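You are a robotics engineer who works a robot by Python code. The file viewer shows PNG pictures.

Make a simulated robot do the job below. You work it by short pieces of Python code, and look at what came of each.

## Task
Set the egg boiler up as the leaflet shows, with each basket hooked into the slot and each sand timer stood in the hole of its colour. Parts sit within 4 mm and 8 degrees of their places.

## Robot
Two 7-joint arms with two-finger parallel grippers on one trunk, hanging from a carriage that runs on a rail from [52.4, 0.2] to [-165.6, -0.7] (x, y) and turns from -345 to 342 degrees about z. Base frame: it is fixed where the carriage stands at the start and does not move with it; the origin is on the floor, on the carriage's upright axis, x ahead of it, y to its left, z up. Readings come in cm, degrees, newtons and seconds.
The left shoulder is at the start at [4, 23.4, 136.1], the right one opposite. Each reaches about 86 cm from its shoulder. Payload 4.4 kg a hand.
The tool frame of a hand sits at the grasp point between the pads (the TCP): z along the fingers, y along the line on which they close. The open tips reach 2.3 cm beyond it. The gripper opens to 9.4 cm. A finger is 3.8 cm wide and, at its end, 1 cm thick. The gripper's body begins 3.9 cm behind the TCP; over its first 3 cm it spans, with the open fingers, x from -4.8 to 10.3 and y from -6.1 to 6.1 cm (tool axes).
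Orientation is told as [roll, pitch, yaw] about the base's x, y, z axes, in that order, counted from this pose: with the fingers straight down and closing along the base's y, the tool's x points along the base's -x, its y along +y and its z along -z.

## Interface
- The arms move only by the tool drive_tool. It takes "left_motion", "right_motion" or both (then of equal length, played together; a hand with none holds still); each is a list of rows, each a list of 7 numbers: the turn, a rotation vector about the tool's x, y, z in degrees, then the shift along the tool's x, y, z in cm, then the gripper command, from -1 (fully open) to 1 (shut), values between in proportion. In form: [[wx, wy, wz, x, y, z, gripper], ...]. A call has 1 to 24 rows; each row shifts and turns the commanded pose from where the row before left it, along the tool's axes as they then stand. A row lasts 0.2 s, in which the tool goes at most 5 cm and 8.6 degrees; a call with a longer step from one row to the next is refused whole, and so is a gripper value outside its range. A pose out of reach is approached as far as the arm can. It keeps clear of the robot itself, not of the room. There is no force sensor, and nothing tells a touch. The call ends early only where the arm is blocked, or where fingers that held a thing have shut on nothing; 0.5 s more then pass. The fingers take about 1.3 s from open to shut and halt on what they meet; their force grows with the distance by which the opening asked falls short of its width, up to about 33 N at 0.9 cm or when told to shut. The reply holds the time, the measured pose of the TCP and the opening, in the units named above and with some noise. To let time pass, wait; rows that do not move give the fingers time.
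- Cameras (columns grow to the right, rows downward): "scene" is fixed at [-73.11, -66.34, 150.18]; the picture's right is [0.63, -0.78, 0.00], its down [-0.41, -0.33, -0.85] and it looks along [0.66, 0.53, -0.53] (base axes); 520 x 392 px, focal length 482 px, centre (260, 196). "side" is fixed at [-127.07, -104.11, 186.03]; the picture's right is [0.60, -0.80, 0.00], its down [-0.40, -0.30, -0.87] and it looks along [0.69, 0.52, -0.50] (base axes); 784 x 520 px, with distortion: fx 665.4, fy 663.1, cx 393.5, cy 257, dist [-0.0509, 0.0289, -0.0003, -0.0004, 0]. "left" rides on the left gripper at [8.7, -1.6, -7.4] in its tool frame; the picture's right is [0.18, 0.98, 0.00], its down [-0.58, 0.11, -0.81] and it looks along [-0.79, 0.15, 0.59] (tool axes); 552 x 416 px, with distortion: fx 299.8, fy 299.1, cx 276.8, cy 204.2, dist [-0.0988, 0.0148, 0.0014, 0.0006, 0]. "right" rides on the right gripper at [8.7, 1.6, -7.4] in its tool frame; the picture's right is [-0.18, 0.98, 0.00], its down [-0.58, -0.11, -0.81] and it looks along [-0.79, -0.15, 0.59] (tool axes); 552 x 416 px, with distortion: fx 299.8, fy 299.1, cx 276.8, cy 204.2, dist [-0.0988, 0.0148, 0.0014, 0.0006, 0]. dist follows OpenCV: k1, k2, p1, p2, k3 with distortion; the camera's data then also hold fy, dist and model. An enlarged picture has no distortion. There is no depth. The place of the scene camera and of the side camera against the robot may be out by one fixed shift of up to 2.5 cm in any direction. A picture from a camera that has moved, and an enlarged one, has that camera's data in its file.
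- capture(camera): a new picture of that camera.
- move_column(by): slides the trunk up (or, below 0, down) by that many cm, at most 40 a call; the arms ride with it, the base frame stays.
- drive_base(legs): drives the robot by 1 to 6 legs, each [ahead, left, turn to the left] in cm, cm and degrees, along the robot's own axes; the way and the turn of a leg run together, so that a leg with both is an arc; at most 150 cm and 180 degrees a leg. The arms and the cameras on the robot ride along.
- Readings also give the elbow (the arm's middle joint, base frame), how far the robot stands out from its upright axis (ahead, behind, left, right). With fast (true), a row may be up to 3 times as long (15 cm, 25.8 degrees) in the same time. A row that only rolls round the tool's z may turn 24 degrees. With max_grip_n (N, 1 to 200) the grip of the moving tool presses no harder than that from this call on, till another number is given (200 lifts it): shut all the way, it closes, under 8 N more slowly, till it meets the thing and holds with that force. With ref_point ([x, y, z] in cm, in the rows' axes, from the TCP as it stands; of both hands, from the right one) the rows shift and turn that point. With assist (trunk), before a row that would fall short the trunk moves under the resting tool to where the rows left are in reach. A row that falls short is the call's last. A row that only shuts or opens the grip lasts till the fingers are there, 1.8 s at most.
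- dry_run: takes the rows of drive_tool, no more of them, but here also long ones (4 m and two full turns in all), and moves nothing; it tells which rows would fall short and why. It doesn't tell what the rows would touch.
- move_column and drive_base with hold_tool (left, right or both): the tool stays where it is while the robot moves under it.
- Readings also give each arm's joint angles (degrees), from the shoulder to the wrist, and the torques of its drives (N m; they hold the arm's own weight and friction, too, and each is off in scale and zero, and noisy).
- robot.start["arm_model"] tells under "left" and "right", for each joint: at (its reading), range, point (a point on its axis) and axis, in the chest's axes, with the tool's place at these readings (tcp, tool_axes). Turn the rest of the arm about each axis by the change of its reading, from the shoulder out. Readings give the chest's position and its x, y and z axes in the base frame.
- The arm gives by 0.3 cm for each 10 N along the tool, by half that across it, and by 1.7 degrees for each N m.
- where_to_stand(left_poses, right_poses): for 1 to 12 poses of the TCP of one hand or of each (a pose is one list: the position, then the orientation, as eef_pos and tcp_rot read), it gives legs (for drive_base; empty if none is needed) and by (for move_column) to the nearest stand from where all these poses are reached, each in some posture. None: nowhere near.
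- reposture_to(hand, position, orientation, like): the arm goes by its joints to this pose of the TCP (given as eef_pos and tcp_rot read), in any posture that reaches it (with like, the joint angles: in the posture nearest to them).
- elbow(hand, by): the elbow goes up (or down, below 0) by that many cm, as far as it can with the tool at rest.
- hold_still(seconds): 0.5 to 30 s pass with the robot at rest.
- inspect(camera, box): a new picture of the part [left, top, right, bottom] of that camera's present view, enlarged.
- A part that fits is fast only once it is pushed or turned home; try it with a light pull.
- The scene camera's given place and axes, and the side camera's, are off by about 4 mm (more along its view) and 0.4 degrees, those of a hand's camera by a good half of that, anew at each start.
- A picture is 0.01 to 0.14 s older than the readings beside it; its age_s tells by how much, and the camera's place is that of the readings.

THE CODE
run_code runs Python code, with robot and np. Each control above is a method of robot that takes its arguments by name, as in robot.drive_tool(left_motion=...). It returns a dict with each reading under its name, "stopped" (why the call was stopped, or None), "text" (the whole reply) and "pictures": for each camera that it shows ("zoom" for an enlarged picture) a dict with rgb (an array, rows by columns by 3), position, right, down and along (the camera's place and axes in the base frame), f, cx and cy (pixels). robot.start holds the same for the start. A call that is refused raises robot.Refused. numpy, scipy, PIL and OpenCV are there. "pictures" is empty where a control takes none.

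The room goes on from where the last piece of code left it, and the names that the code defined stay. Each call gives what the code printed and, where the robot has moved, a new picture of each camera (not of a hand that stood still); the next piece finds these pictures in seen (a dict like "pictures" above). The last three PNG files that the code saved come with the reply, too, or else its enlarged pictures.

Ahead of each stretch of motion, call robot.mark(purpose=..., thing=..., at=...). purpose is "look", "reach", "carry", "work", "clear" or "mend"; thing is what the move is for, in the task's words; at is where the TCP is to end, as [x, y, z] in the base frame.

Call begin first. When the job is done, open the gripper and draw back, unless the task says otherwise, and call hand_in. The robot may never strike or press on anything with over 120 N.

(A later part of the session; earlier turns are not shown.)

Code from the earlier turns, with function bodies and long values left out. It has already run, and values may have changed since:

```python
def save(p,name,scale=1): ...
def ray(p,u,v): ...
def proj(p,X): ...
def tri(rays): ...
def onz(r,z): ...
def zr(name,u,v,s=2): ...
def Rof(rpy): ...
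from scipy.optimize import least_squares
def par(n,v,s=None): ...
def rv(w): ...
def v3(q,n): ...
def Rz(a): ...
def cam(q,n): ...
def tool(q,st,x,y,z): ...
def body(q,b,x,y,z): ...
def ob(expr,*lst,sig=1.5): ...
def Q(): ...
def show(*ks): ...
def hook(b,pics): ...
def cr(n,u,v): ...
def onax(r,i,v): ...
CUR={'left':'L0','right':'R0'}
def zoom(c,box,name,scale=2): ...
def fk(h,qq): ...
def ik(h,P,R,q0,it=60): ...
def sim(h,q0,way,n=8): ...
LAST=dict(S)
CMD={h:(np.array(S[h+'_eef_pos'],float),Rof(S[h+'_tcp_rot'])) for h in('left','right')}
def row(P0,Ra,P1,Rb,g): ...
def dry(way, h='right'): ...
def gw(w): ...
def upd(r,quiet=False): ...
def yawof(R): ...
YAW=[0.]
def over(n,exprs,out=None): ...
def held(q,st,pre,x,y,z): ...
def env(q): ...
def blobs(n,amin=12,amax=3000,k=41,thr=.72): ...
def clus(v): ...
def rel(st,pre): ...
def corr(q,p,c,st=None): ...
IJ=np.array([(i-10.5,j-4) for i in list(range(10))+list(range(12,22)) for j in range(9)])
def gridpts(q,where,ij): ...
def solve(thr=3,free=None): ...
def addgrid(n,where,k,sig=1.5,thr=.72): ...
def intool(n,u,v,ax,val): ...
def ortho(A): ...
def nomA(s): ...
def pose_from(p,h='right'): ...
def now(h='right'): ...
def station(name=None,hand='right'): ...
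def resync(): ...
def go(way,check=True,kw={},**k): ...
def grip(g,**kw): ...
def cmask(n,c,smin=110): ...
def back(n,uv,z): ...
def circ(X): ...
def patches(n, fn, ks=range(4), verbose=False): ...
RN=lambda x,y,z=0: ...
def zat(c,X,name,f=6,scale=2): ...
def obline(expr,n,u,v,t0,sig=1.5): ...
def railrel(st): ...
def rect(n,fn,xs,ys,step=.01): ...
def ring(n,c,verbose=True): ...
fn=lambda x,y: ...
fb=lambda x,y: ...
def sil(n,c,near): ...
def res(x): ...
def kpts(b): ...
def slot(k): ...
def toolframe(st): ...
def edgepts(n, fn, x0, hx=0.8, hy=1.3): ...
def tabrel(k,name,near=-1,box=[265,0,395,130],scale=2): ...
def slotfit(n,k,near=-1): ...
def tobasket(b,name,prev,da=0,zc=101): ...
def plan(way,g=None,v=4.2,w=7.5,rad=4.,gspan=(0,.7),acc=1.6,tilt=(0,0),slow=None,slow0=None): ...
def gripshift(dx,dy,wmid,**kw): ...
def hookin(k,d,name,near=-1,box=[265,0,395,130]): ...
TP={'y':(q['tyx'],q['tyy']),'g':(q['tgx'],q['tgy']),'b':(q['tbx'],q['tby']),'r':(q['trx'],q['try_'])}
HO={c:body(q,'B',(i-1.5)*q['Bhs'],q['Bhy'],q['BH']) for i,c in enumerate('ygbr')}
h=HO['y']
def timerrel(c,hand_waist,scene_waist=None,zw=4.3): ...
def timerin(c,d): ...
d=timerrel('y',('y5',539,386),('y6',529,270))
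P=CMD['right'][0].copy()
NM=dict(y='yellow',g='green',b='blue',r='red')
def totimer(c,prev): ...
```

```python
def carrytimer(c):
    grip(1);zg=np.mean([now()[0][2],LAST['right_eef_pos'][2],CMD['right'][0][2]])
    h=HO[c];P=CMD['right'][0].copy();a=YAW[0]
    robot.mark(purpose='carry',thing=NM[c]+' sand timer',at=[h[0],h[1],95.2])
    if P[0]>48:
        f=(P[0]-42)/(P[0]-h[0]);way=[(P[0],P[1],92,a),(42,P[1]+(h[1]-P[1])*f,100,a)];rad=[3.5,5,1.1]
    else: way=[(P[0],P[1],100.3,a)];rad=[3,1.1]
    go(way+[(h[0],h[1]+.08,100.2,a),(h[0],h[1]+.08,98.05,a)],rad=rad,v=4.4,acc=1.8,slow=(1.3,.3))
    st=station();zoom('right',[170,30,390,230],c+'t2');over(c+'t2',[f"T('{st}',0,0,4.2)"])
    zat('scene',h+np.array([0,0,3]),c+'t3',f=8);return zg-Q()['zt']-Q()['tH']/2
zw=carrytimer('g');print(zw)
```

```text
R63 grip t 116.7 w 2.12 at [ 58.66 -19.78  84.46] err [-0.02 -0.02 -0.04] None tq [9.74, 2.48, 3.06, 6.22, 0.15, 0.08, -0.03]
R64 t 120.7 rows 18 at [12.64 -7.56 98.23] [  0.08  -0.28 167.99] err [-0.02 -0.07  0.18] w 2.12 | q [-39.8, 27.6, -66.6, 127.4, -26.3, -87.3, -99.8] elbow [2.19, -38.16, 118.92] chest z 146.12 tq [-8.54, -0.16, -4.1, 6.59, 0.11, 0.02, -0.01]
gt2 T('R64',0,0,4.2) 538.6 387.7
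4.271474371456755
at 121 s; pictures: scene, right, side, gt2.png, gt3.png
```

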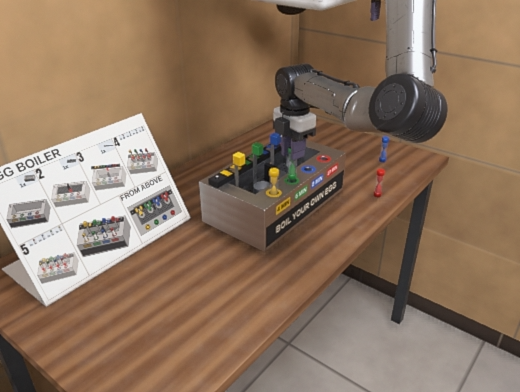

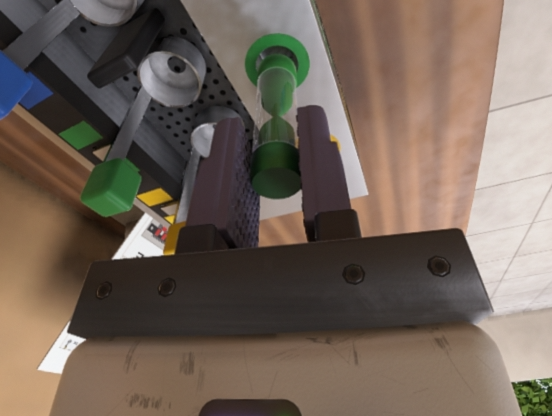

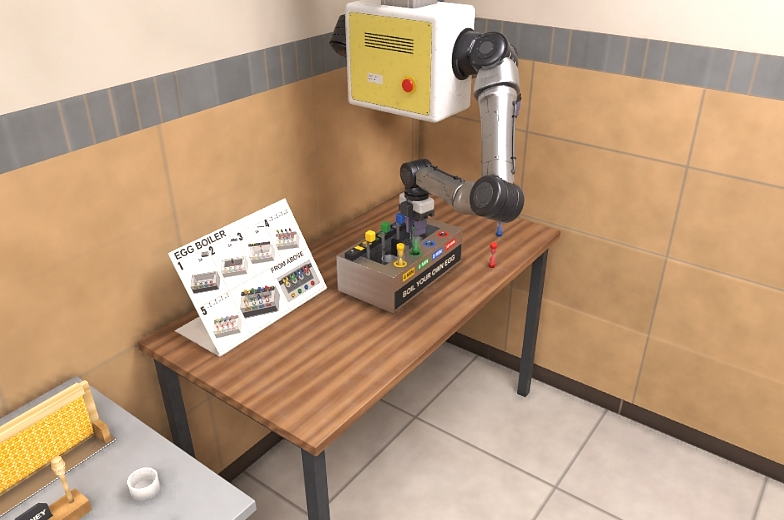

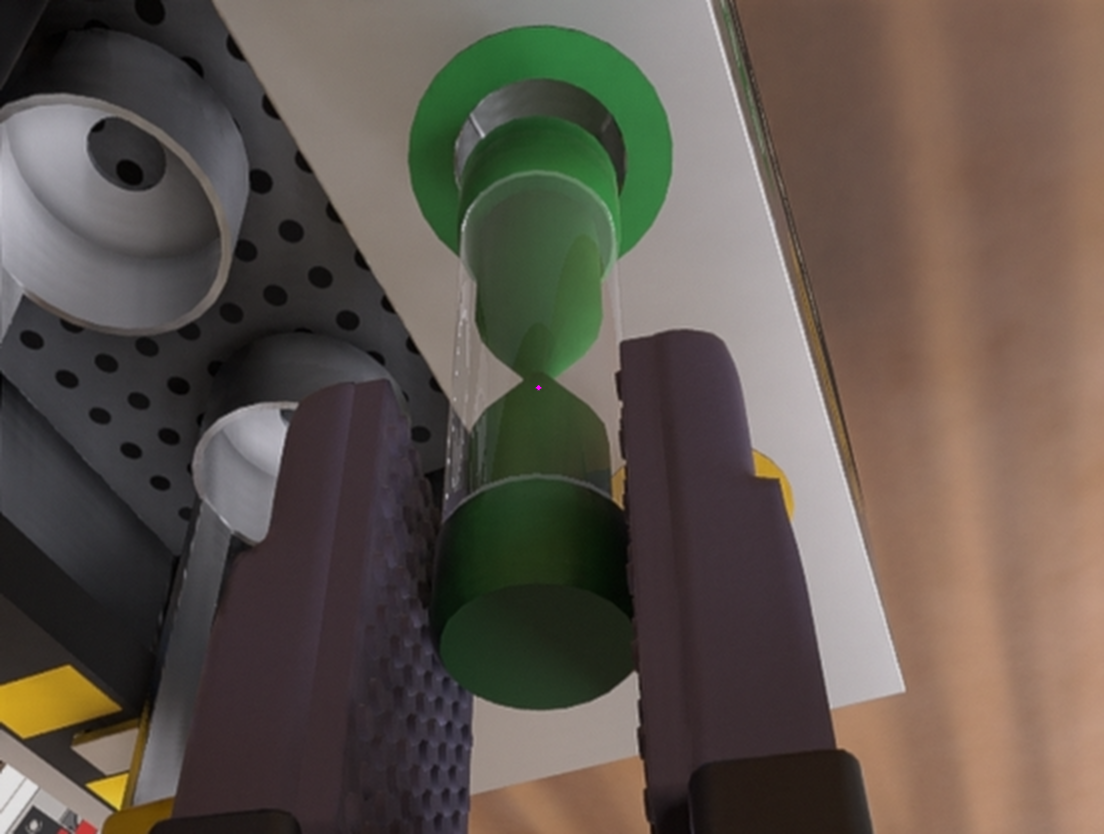

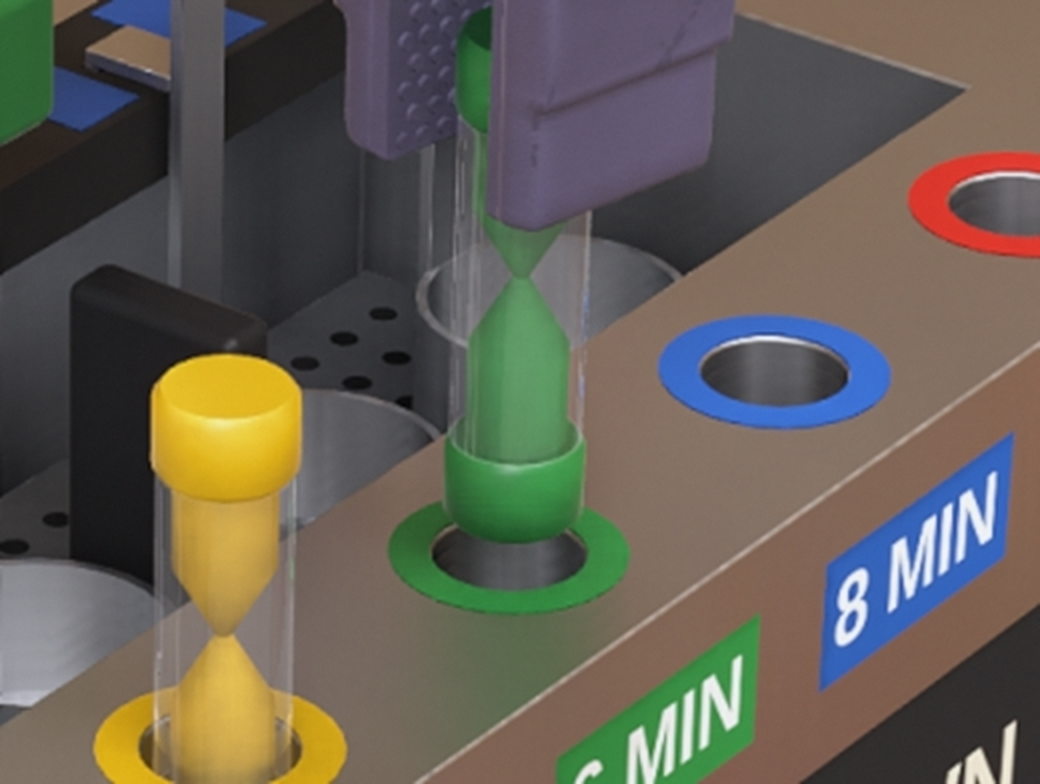

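```python
def timerin(c,d):
    assert abs(d[:2]).max()<.4
    P=CMD['right'][0].copy();t0=LAST['right_joint torques'][3];x,y=P[0]-.9*d[0],P[1]-.9*d[1]
    go([(x,y,P[2]-d[2]+.35,YAW[0]),(x,y,P[2]-d[2]-2.3,YAW[0])],v=.7,rad=.1,acc=.8,slow0=(.4,.2))
    print('elbow torque change',LAST['right_joint torques'][3]-t0)
    st=station();zat('scene',HO[c]+np.array([0,0,3]),c+'t4',f=8);over(c+'t4',[HO[c]+np.array([0,0,Q()['tH']/2-2.2])])
d=timerrel('g',('gt2',539,376),('gt3',521,277),zw)
timerin('g',d)
```

```text
trg g off -0.101 -0.006 r 1.891 n 866 [568.44 399.21]
in hand [0.11 0.03 4.27] pose err [ 0.04  0.03 -0.1 ] bottom-hole [ 0.08 -0.01  0.66]
R65 t 122.3 rows 7 at [12.67 -7.66 95.32] [  0.01  -0.16 168.01] err [ 0.08 -0.18  0.24] w 2.12 | q [-38.3, 27.3, -65.8, 122.4, -24.7, -83.2, -98.4] elbow [2.81, -37.99, 118.4] chest z 146.09 tq [-8.09, -0.18, -3.89, 5.54, 0.16, -0.08, -0.1]
elbow torque change -1.0499999999999998
at 122 s; pictures: scene, right, side, gt4.png
```

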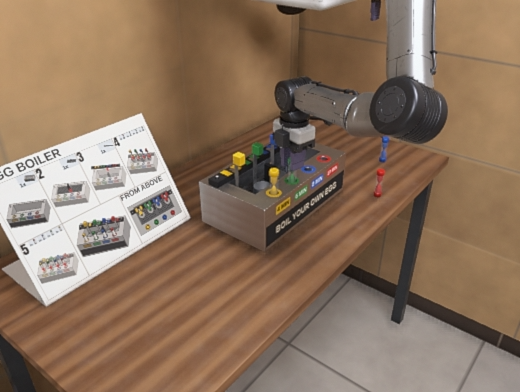

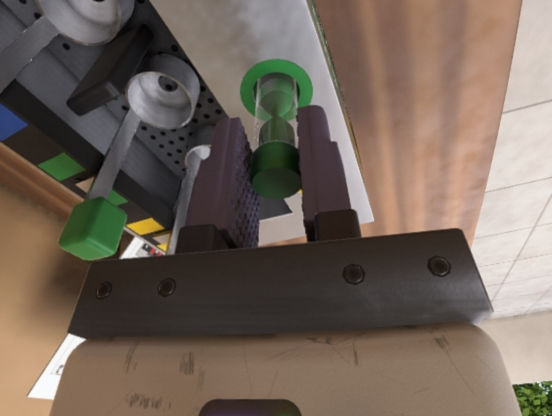

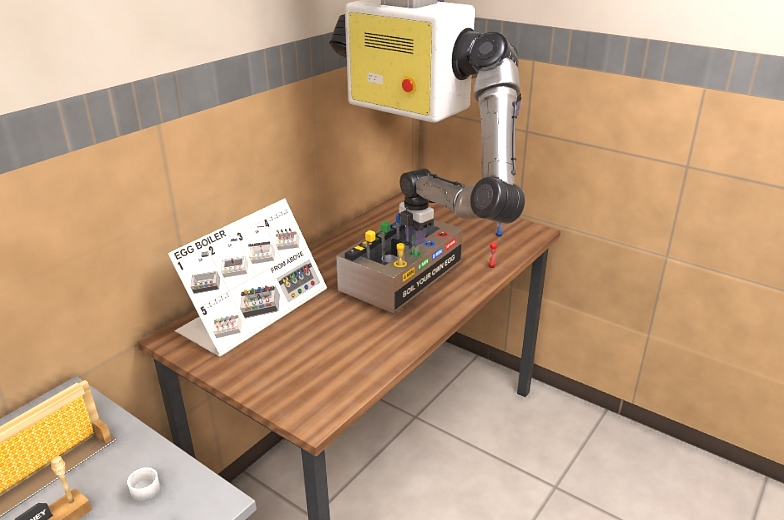

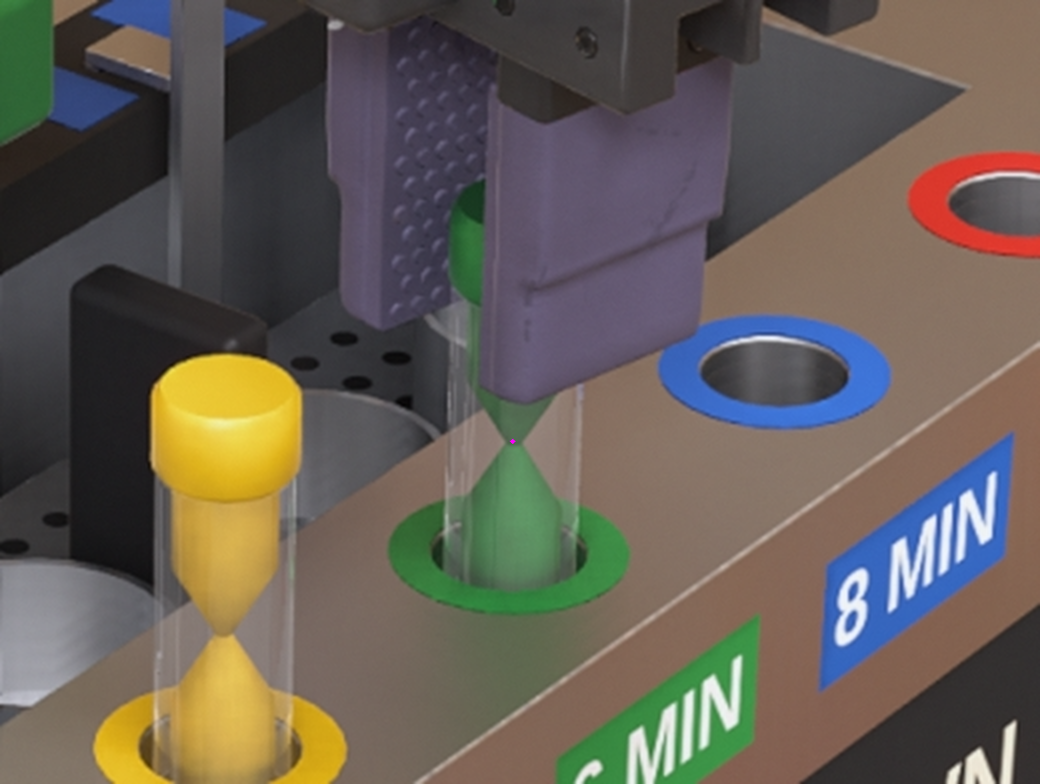

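```python
totimer('b','g')
```

```text
R66 grip t 123.3 w 4.4 at [12.72 -7.66 95.26] err [ 0.13 -0.17  0.17] None tq [-8.6, -0.32, -3.94, 6.23, 0.1, 0.06, -0.01]
R67 t 127.7 rows 17 at [ 59.67 -10.65  84.48] [  0.03   0.05 167.97] err [-0.17  0.04 -0.02] w 5.04 | q [12.4, 9.9, -39.6, 74.4, 15.8, -78.4, -133.2] elbow [33.67, -27.89, 110.27] chest z 146.14 tq [10.68, -1.56, 1.91, 6.52, 0.1, 0.09, -0.03]
bt1 T('R67',0,0,0) 539.2 661.8
bt1 T('R67',0,0,4.2) 538.6 387.7
at 128 s; pictures: scene, right, side, bt1.png
```

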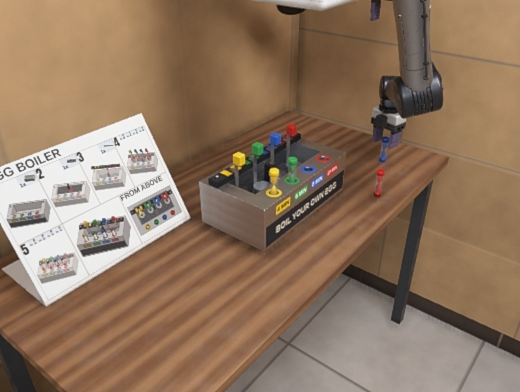

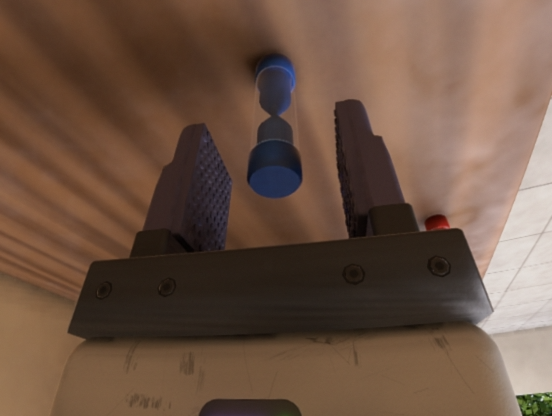

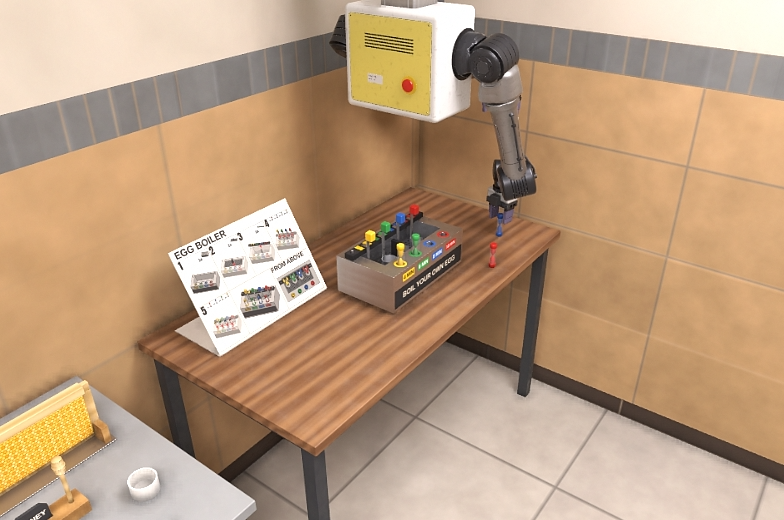

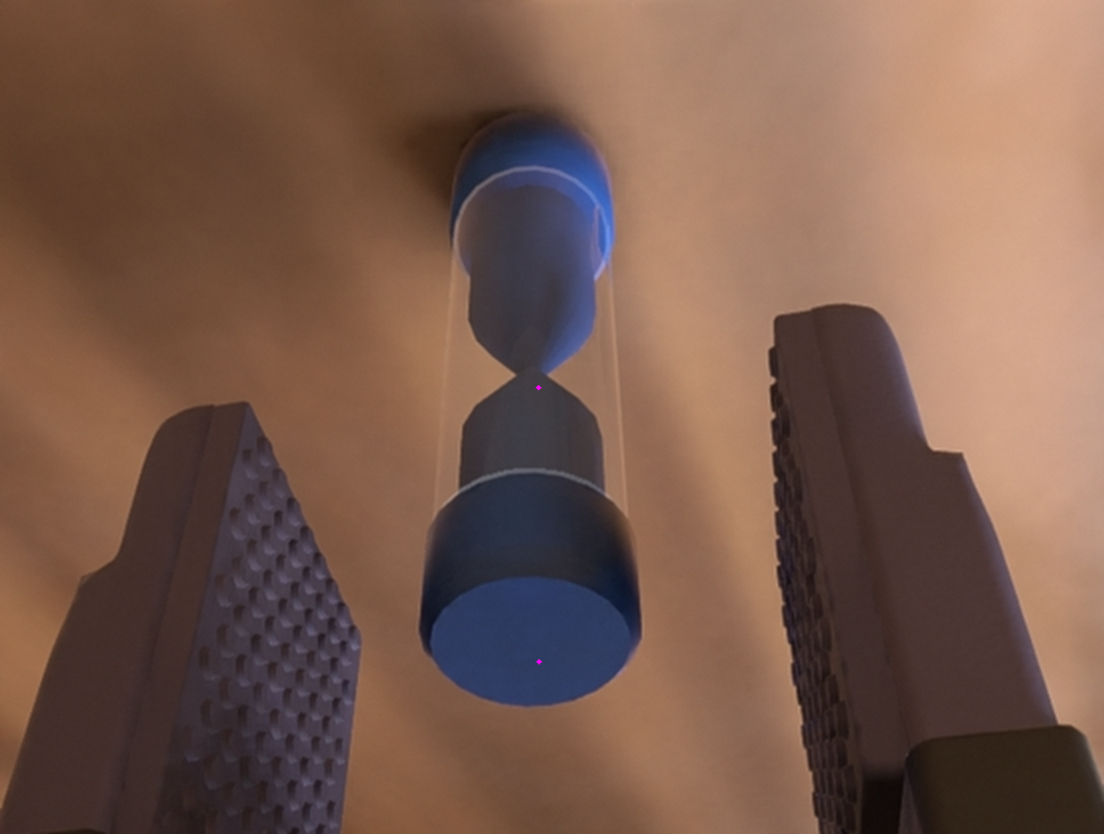

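```python
zw=carrytimer('b');print(zw)
```

```text
R68 grip t 129.8 w 2.13 at [ 59.66 -10.65  84.47] err [-0.17  0.04 -0.03] None tq [10.72, -2.01, 1.95, 6.42, 0.15, 0.1, -0.04]
R69 t 133.5 rows 16 at [20.07 -7.78 98.09] [  0.02   0.02 168.02] err [-0.1  -0.32  0.04] w 2.09 | q [-31.5, 26.0, -62.5, 129.9, -16.9, -93.0, -104.6] elbow [6.52, -37.49, 115.68] chest z 146.15 tq [-5.56, 0.3, -2.61, 7.13, 0.21, 0.02, -0.05]
bt2 T('R69',0,0,4.2) 538.6 387.7
4.289588458406406
at 133 s; pictures: scene, right, side, bt2.png, bt3.png
```

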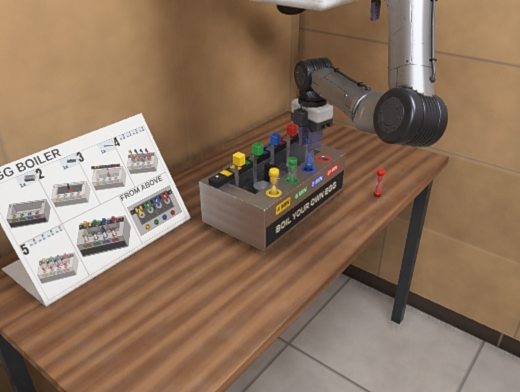

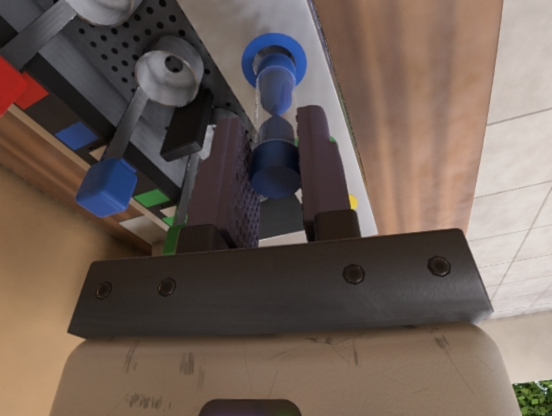

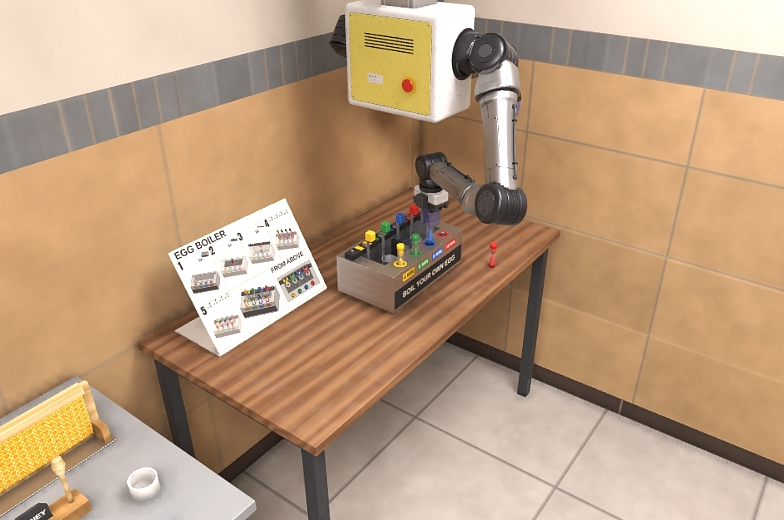

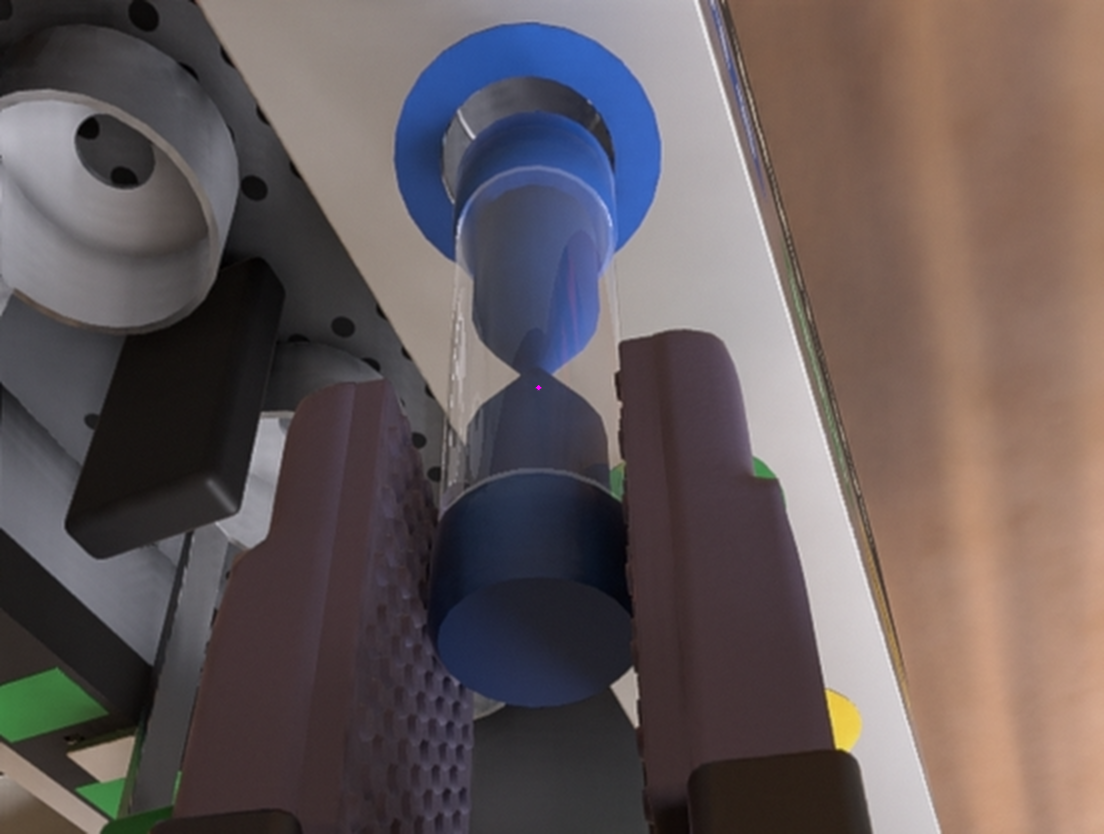

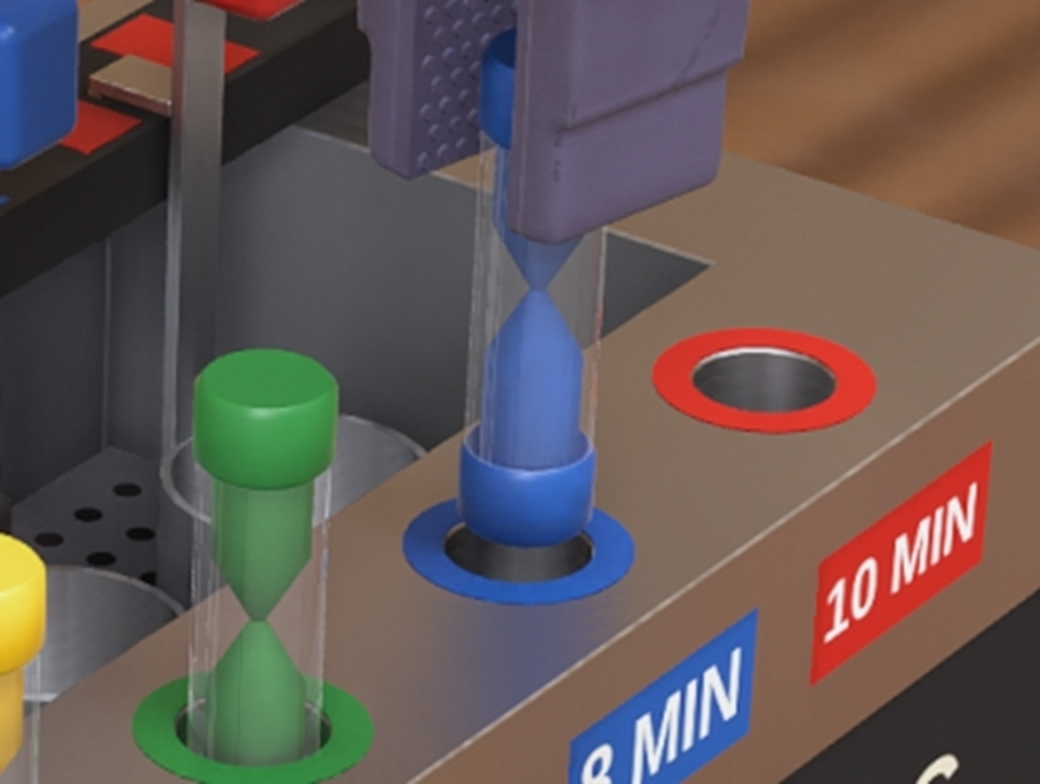

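```python
d=timerrel('b',('bt2',536,371),('bt3',538,290),zw)
timerin('b',d)
```

```text
trb b off 0.013 -0.123 r 1.888 n 869 [546.15 397.76]
in hand [0.17 0.   4.29] pose err [-0.05  0.14 -0.06] bottom-hole [ 0.02 -0.14  0.54]
R70 t 134.8 rows 6 at [20.13 -7.52 95.33] [  0.05  -0.09 168.01] err [-0.02 -0.18  0.12] w 2.09 | q [-30.3, 25.8, -62.1, 124.9, -15.7, -88.9, -103.6] elbow [6.68, -36.95, 114.97] chest z 146.16 tq [-5.1, 0.3, -2.39, 6.04, 0.21, 0.15, -0.02]
elbow torque change -1.0899999999999999
at 135 s; pictures: scene, right, side, bt4.png
```

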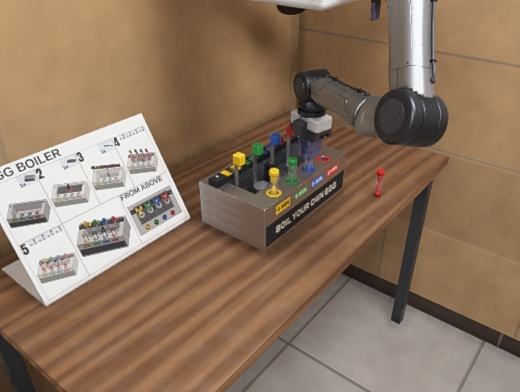

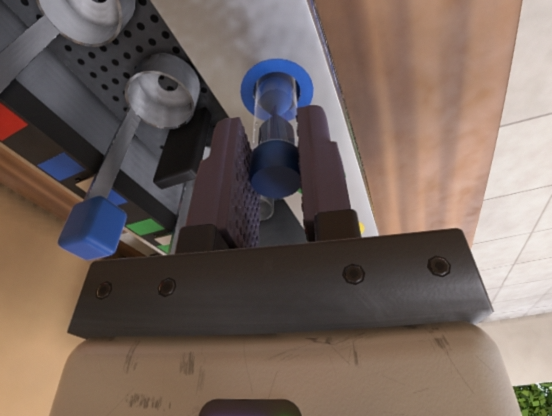

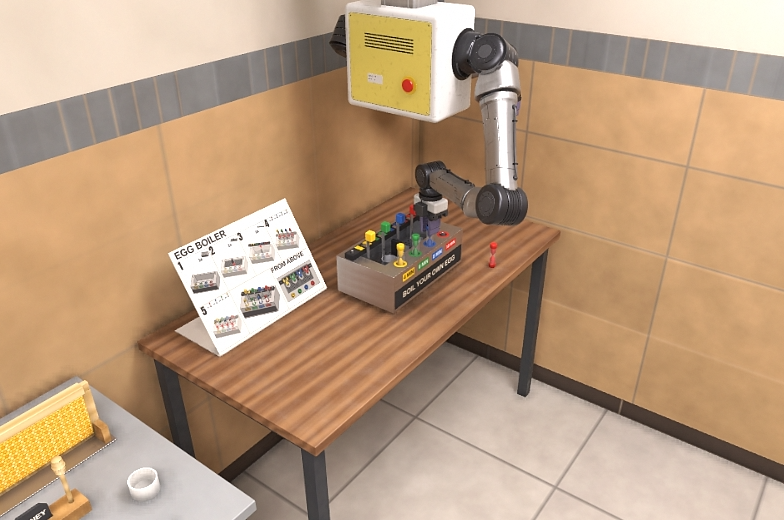

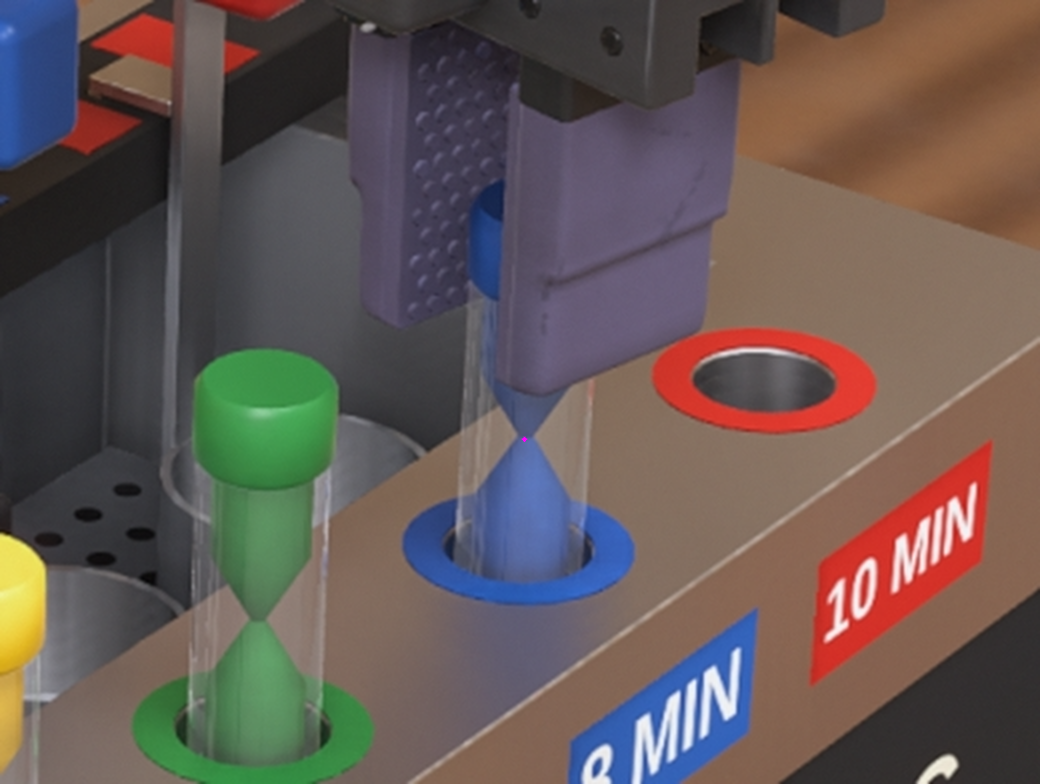

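```python
totimer('r','b')
```

```text
R71 grip t 135.8 w 4.37 at [20.09 -7.48 95.26] err [-0.07 -0.14  0.06] None tq [-5.65, -0.09, -2.99, 6.94, 0.04, 0.09, -0.05]
R72 t 138.5 rows 12 at [ 39.47 -19.27  84.52] [  0.01  -0.19 168.05] err [0.12 0.06 0.02] w 5.1 | q [-12.2, 31.2, -44.1, 103.3, 13.5, -72.8, -121.2] elbow [18.59, -41.09, 113.16] chest z 146.07 tq [2.01, 3.82, 1.48, 6.79, 0.07, 0.08, 0.01]
rt1 T('R72',0,0,0) 539.2 661.9
rt1 T('R72',0,0,4.2) 538.7 387.7
at 139 s; pictures: scene, right, side, rt1.png
```

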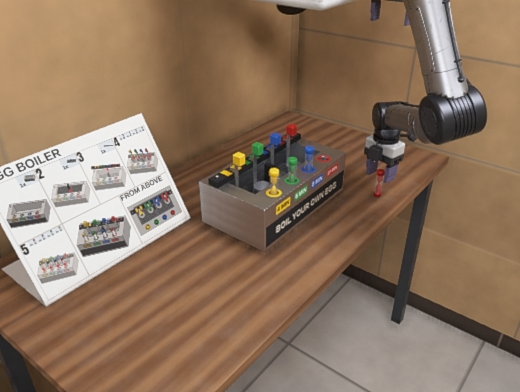

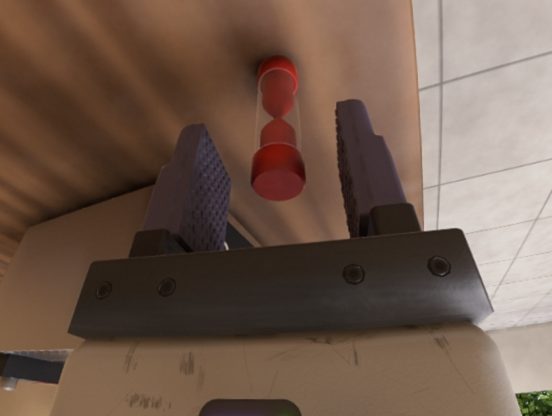

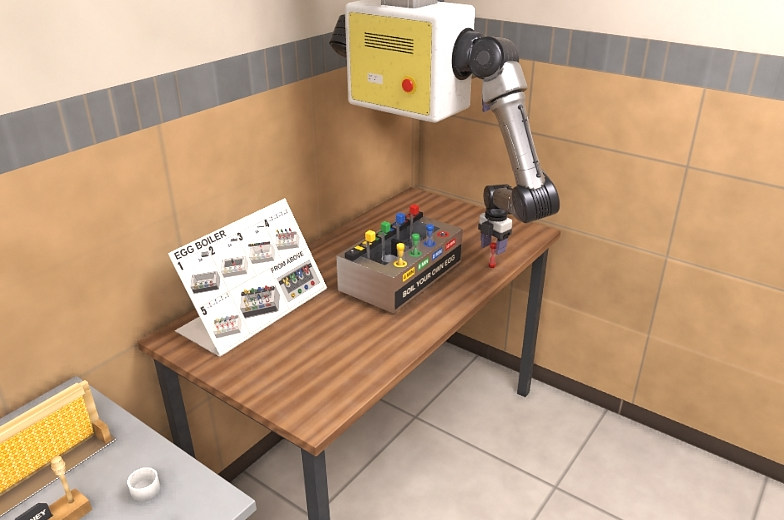

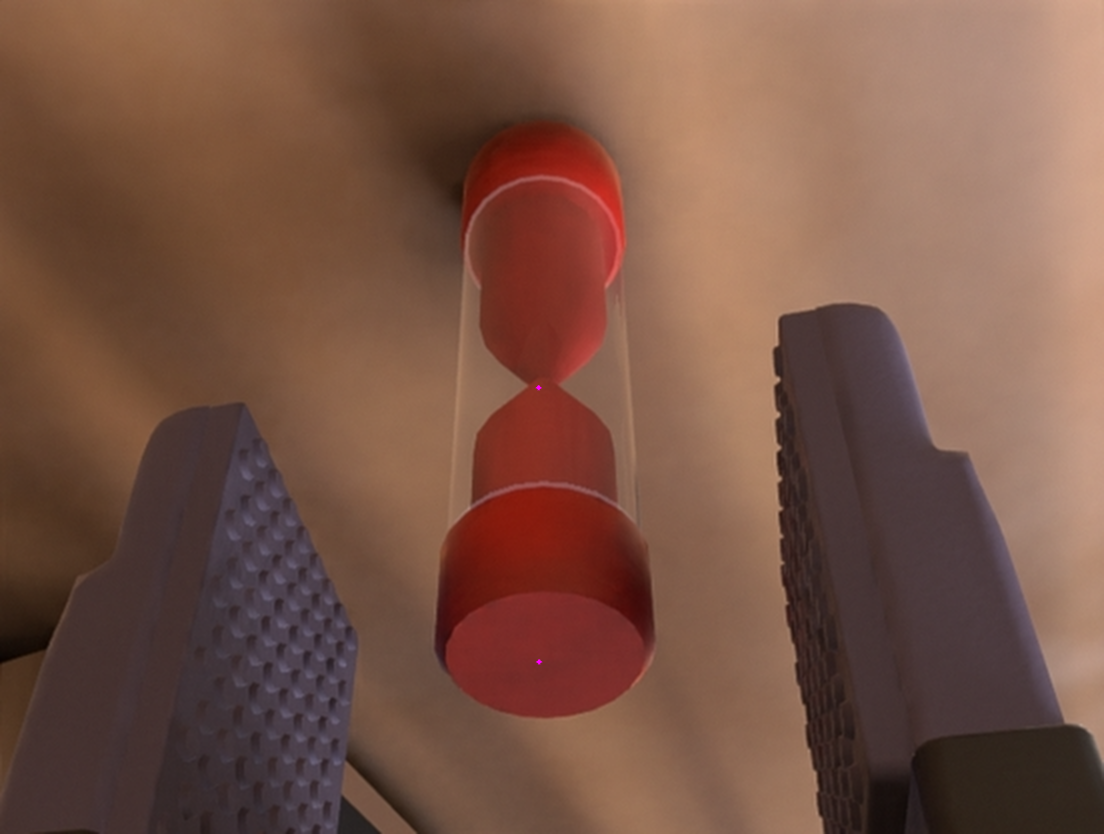

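```python
zw=carrytimer('r');print(zw)
```

```text
R73 grip t 140.8 w 2.08 at [ 39.43 -19.29  84.54] err [0.08 0.04 0.04] None tq [2.09, 3.9, 1.62, 6.19, 0.17, 0.11, -0.04]
R74 t 143.7 rows 12 at [27.57 -7.57 98.16] [ -0.06  -0.32 168.16] err [-0.12 -0.14  0.11] w 2.08 | q [-20.8, 24.3, -59.3, 129.4, -6.0, -98.3, -106.9] elbow [12.15, -36.67, 112.83] chest z 146.03 tq [-2.48, -0.36, -1.44, 7.62, 0.14, -0.02, -0.02]
rt2 T('R74',0,0,4.2) 538.6 387.7
4.3243959720828755
at 144 s; pictures: scene, right, side, rt2.png, rt3.png
```

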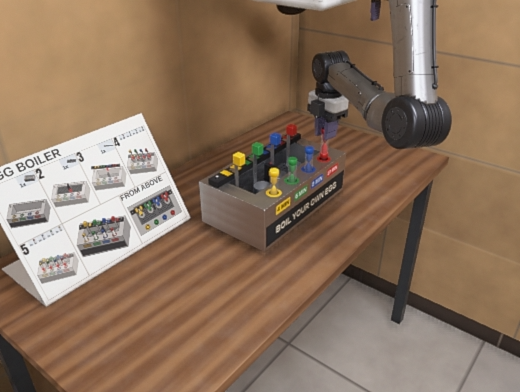

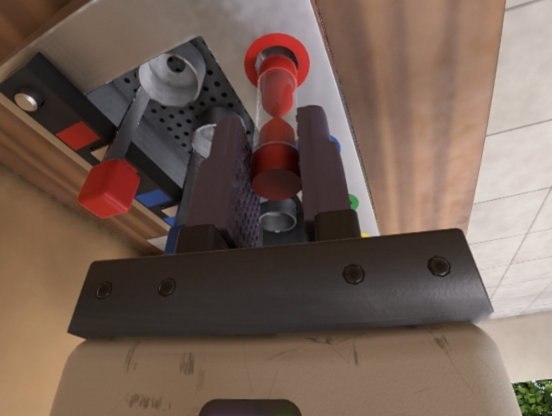

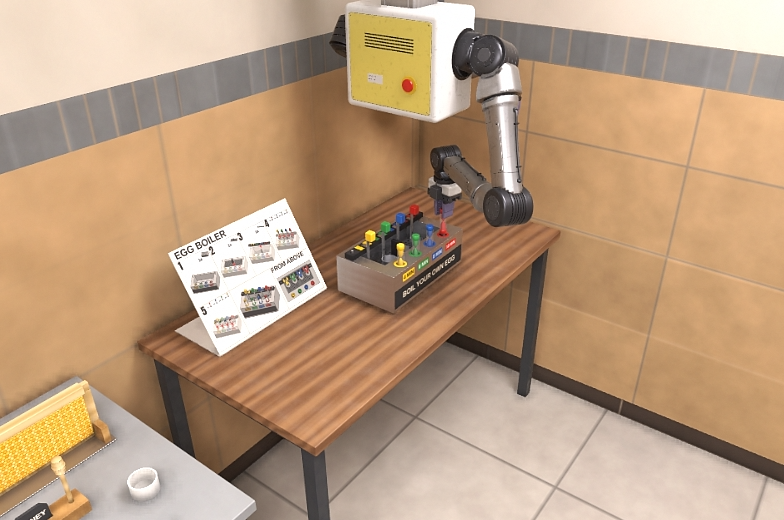

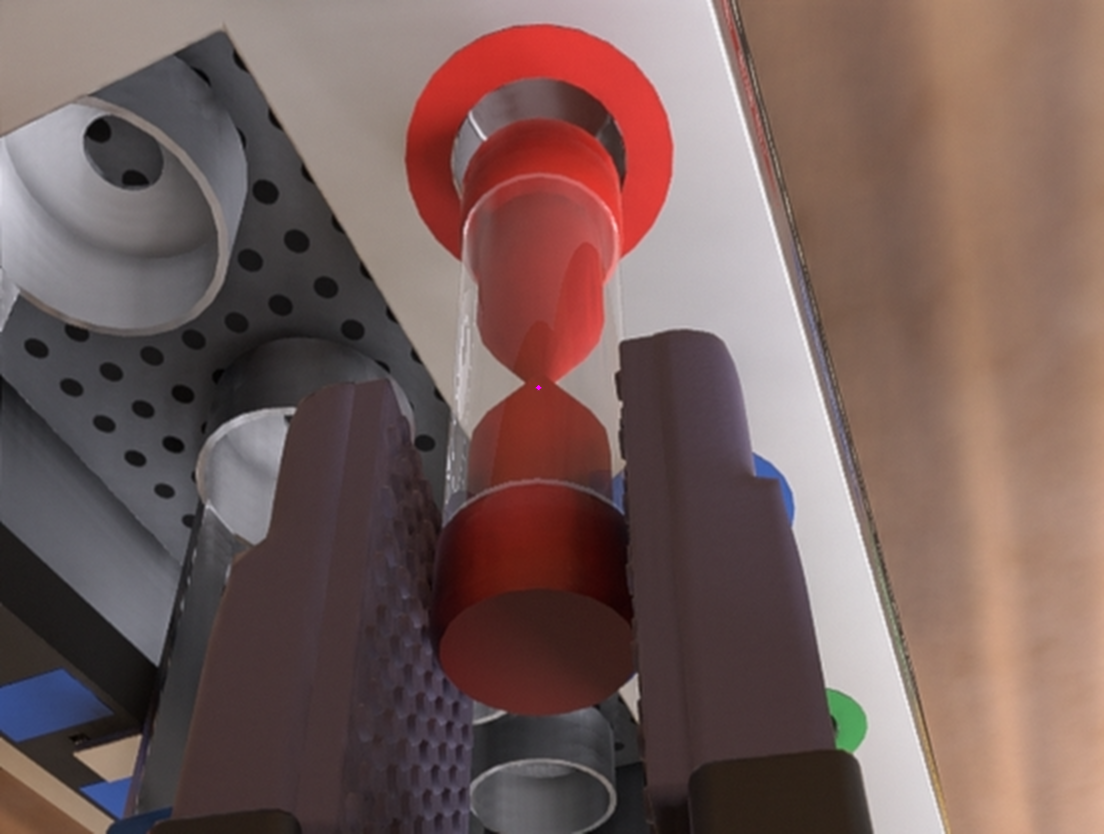

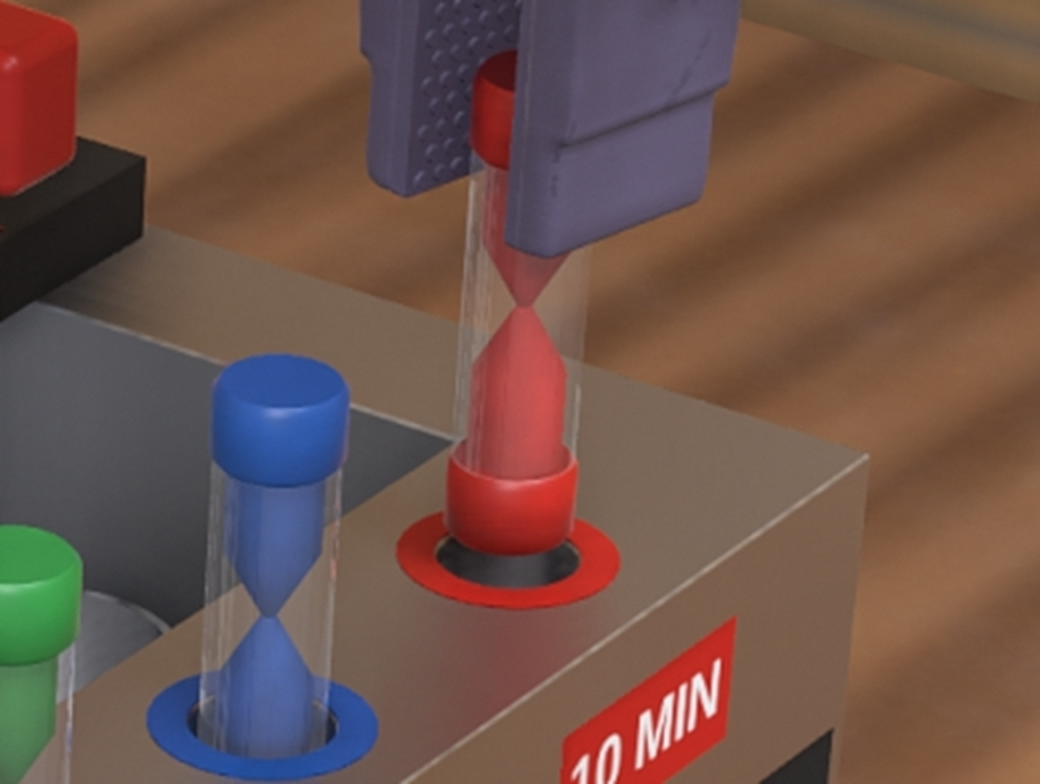

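```python
d=timerrel('r',('rt2',541,381),('rt3',525,305),zw)
timerin('r',d)
```

```text
trr r off -0.173 -0.044 r 1.907 n 894 [566.24 400.59]
in hand [-0.    0.03  4.32] pose err [ 0.11  0.07 -0.1 ] bottom-hole [-0.06 -0.    0.54]
R75 t 145.1 rows 6 at [27.6  -7.48 95.24] [ -0.09  -0.31 168.09] err [-0.15 -0.05  0.03] w 2.08 | q [-20.3, 24.5, -59.2, 124.6, -5.4, -93.6, -106.3] elbow [12.66, -36.25, 112.78] chest z 146.04 tq [-1.92, 0.1, -1.09, 5.88, 0.2, 0.34, -0.01]
elbow torque change -1.7400000000000002
at 145 s; pictures: scene, right, side, rt4.png
```

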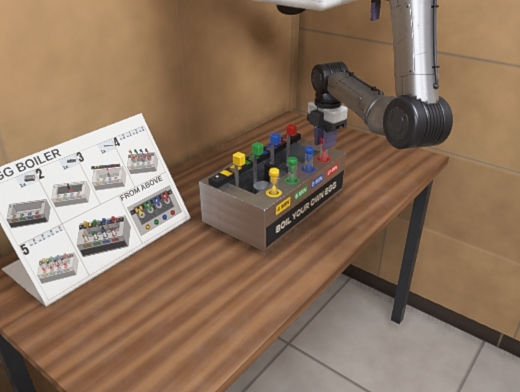

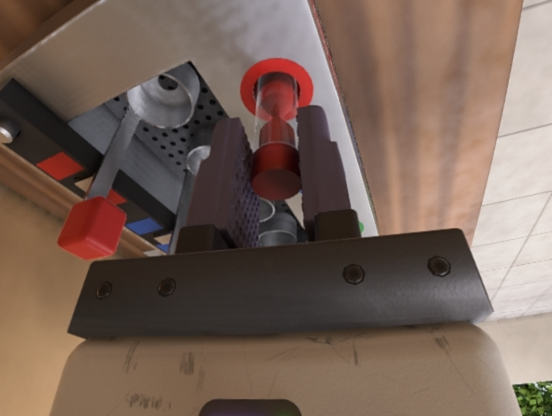

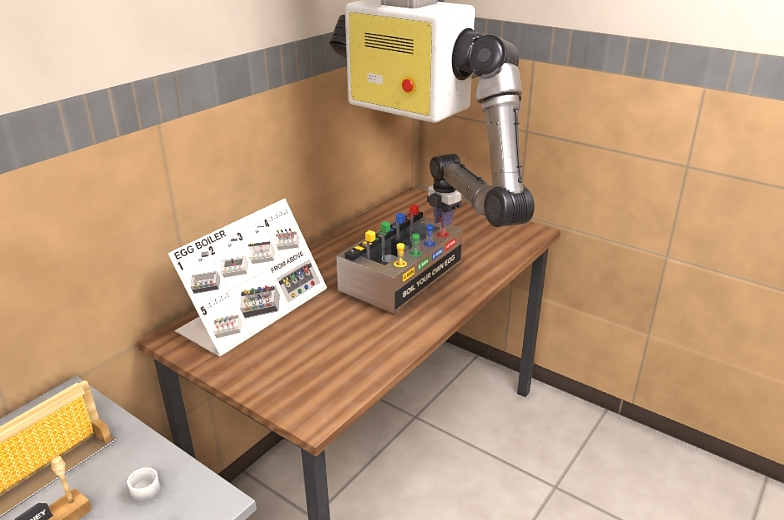

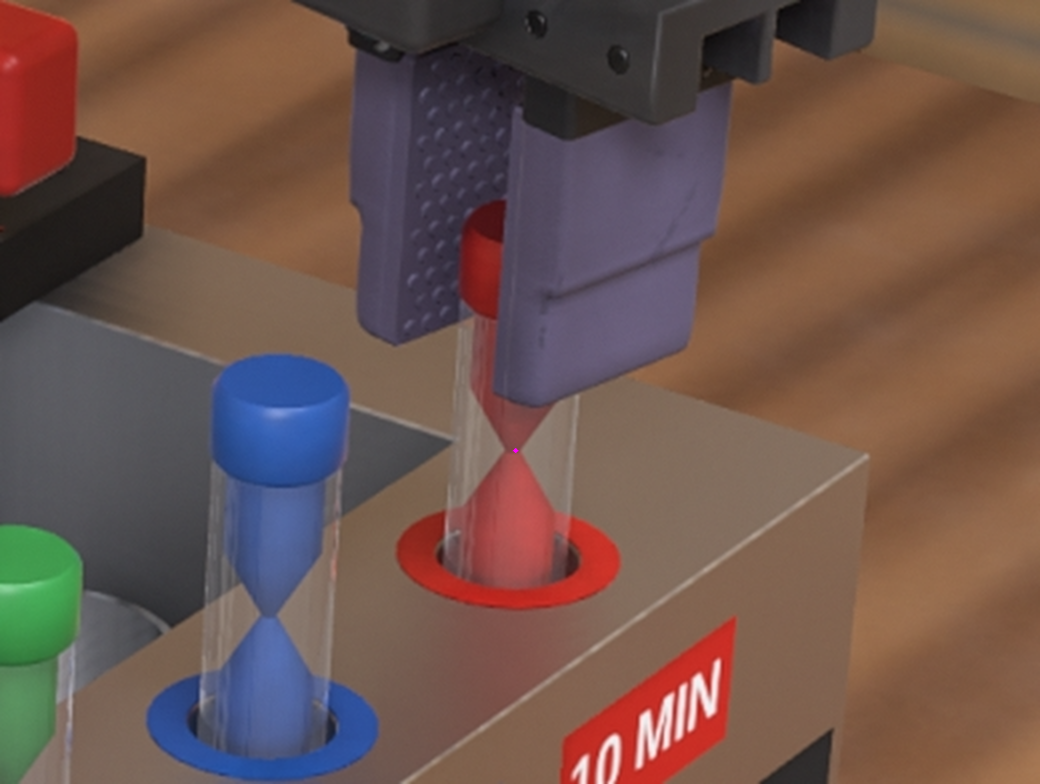

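```python
P=CMD['right'][0].copy()
robot.mark(purpose='clear',thing='red sand timer',at=[41,-25,104])
grip(gw(4.6))
go([(P[0],P[1],102,YAW[0]),(41,-25,104,YAW[0])],g=-1,gspan=(.25,.9),rad=2.6,v=4.2,kw=dict(max_grip_n=200))
q=Q();st=station()
# plate: grid position from the hand pictures taken after it was set down
def pg(ij,d=(0,0,0,0)):
    A=Rz(q['Ba']+d[3]);O=body(q,'B',0,(q['Bwb']+q['Bwf'])/2,q['Bwz']+q['PH'])+np.array(d[:3])
    return O+np.c_[-(q['Gx']+q['Gp']*ij[:,0]),-(q['Gy']+q['Gq']*ij[:,1]),np.zeros(len(ij))]@A.T
dat=[]
for n in('r1','r2'):
    b=blobs(n,k=31);pr=proj(cam(q,n),pg(IJ))*2;D=np.linalg.norm(b[:,None]-pr[None],axis=2);ok=D.min(1)<9;dat.append((n,IJ[D.argmin(1)[ok]],b[ok]))
s=least_squares(lambda d:np.concatenate([(proj(cam(q,n),pg(ij,d))*2-b).ravel() for n,ij,b in dat]),np.zeros(4),loss='soft_l1');print('plate off (x,y,z,yaw)',s.x,[len(x[2]) for x in dat])
pts=[HO[c]+[0,0,z] for c in 'ygbr' for z in(q['tH']/2-2.2,q['tH']-2.2)]
pts+=[slot(k)+Rz(q['Ba'])@np.array(e) for k in range(4) for e in[(-.59,.15,.25),(0,-2.8,14.36-9.0)]]
pts+=[body(q,'B',a*q['RL'],q['Bpy']+b*q['RW'],q['BH']+q['RH']) for a in(-1,1) for b in(-1,1)]+[body(q,'B',-q['BL'],-q['BW'],q['BH']),body(q,'B',q['BL'],-q['BW'],q['BH'])]
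pts+=list(pg(np.array([(i,j) for i in(-10.5,-9.5,-8.5,-3.5,-2.5,-1.5) for j in(-4,-3)]),s.x))
zoom('side',[333,195,470,290],'fin1');over('fin1',pts)
zoom('scene',[192,112,356,255],'fin2')
```

```text
R76 grip t 146.1 w 4.57 at [27.71 -7.48 95.29] err [-0.04 -0.06  0.08] None tq [-2.98, 0.2, -1.28, 7.33, 0.14, 0.11, -0.06]
R77 t 148.5 rows 9 at [ 41.06 -24.92 104.11] [ -0.16   0.06 168.1 ] err [0.06 0.08 0.11] w 9.41 | q [-14.5, 46.3, -30.0, 137.7, 29.0, -96.4, -117.4] elbow [18.94, -49.45, 119.41] chest z 146.08 tq [2.09, 7.56, 2.74, 5.79, 0.03, 0.1, 0.03]
plate off (x,y,z,yaw) [-0.07 -0.01  0.01 -0.22] [71, 77]
at 149 s; pictures: scene, right, side, fin1.png, fin2.png
```

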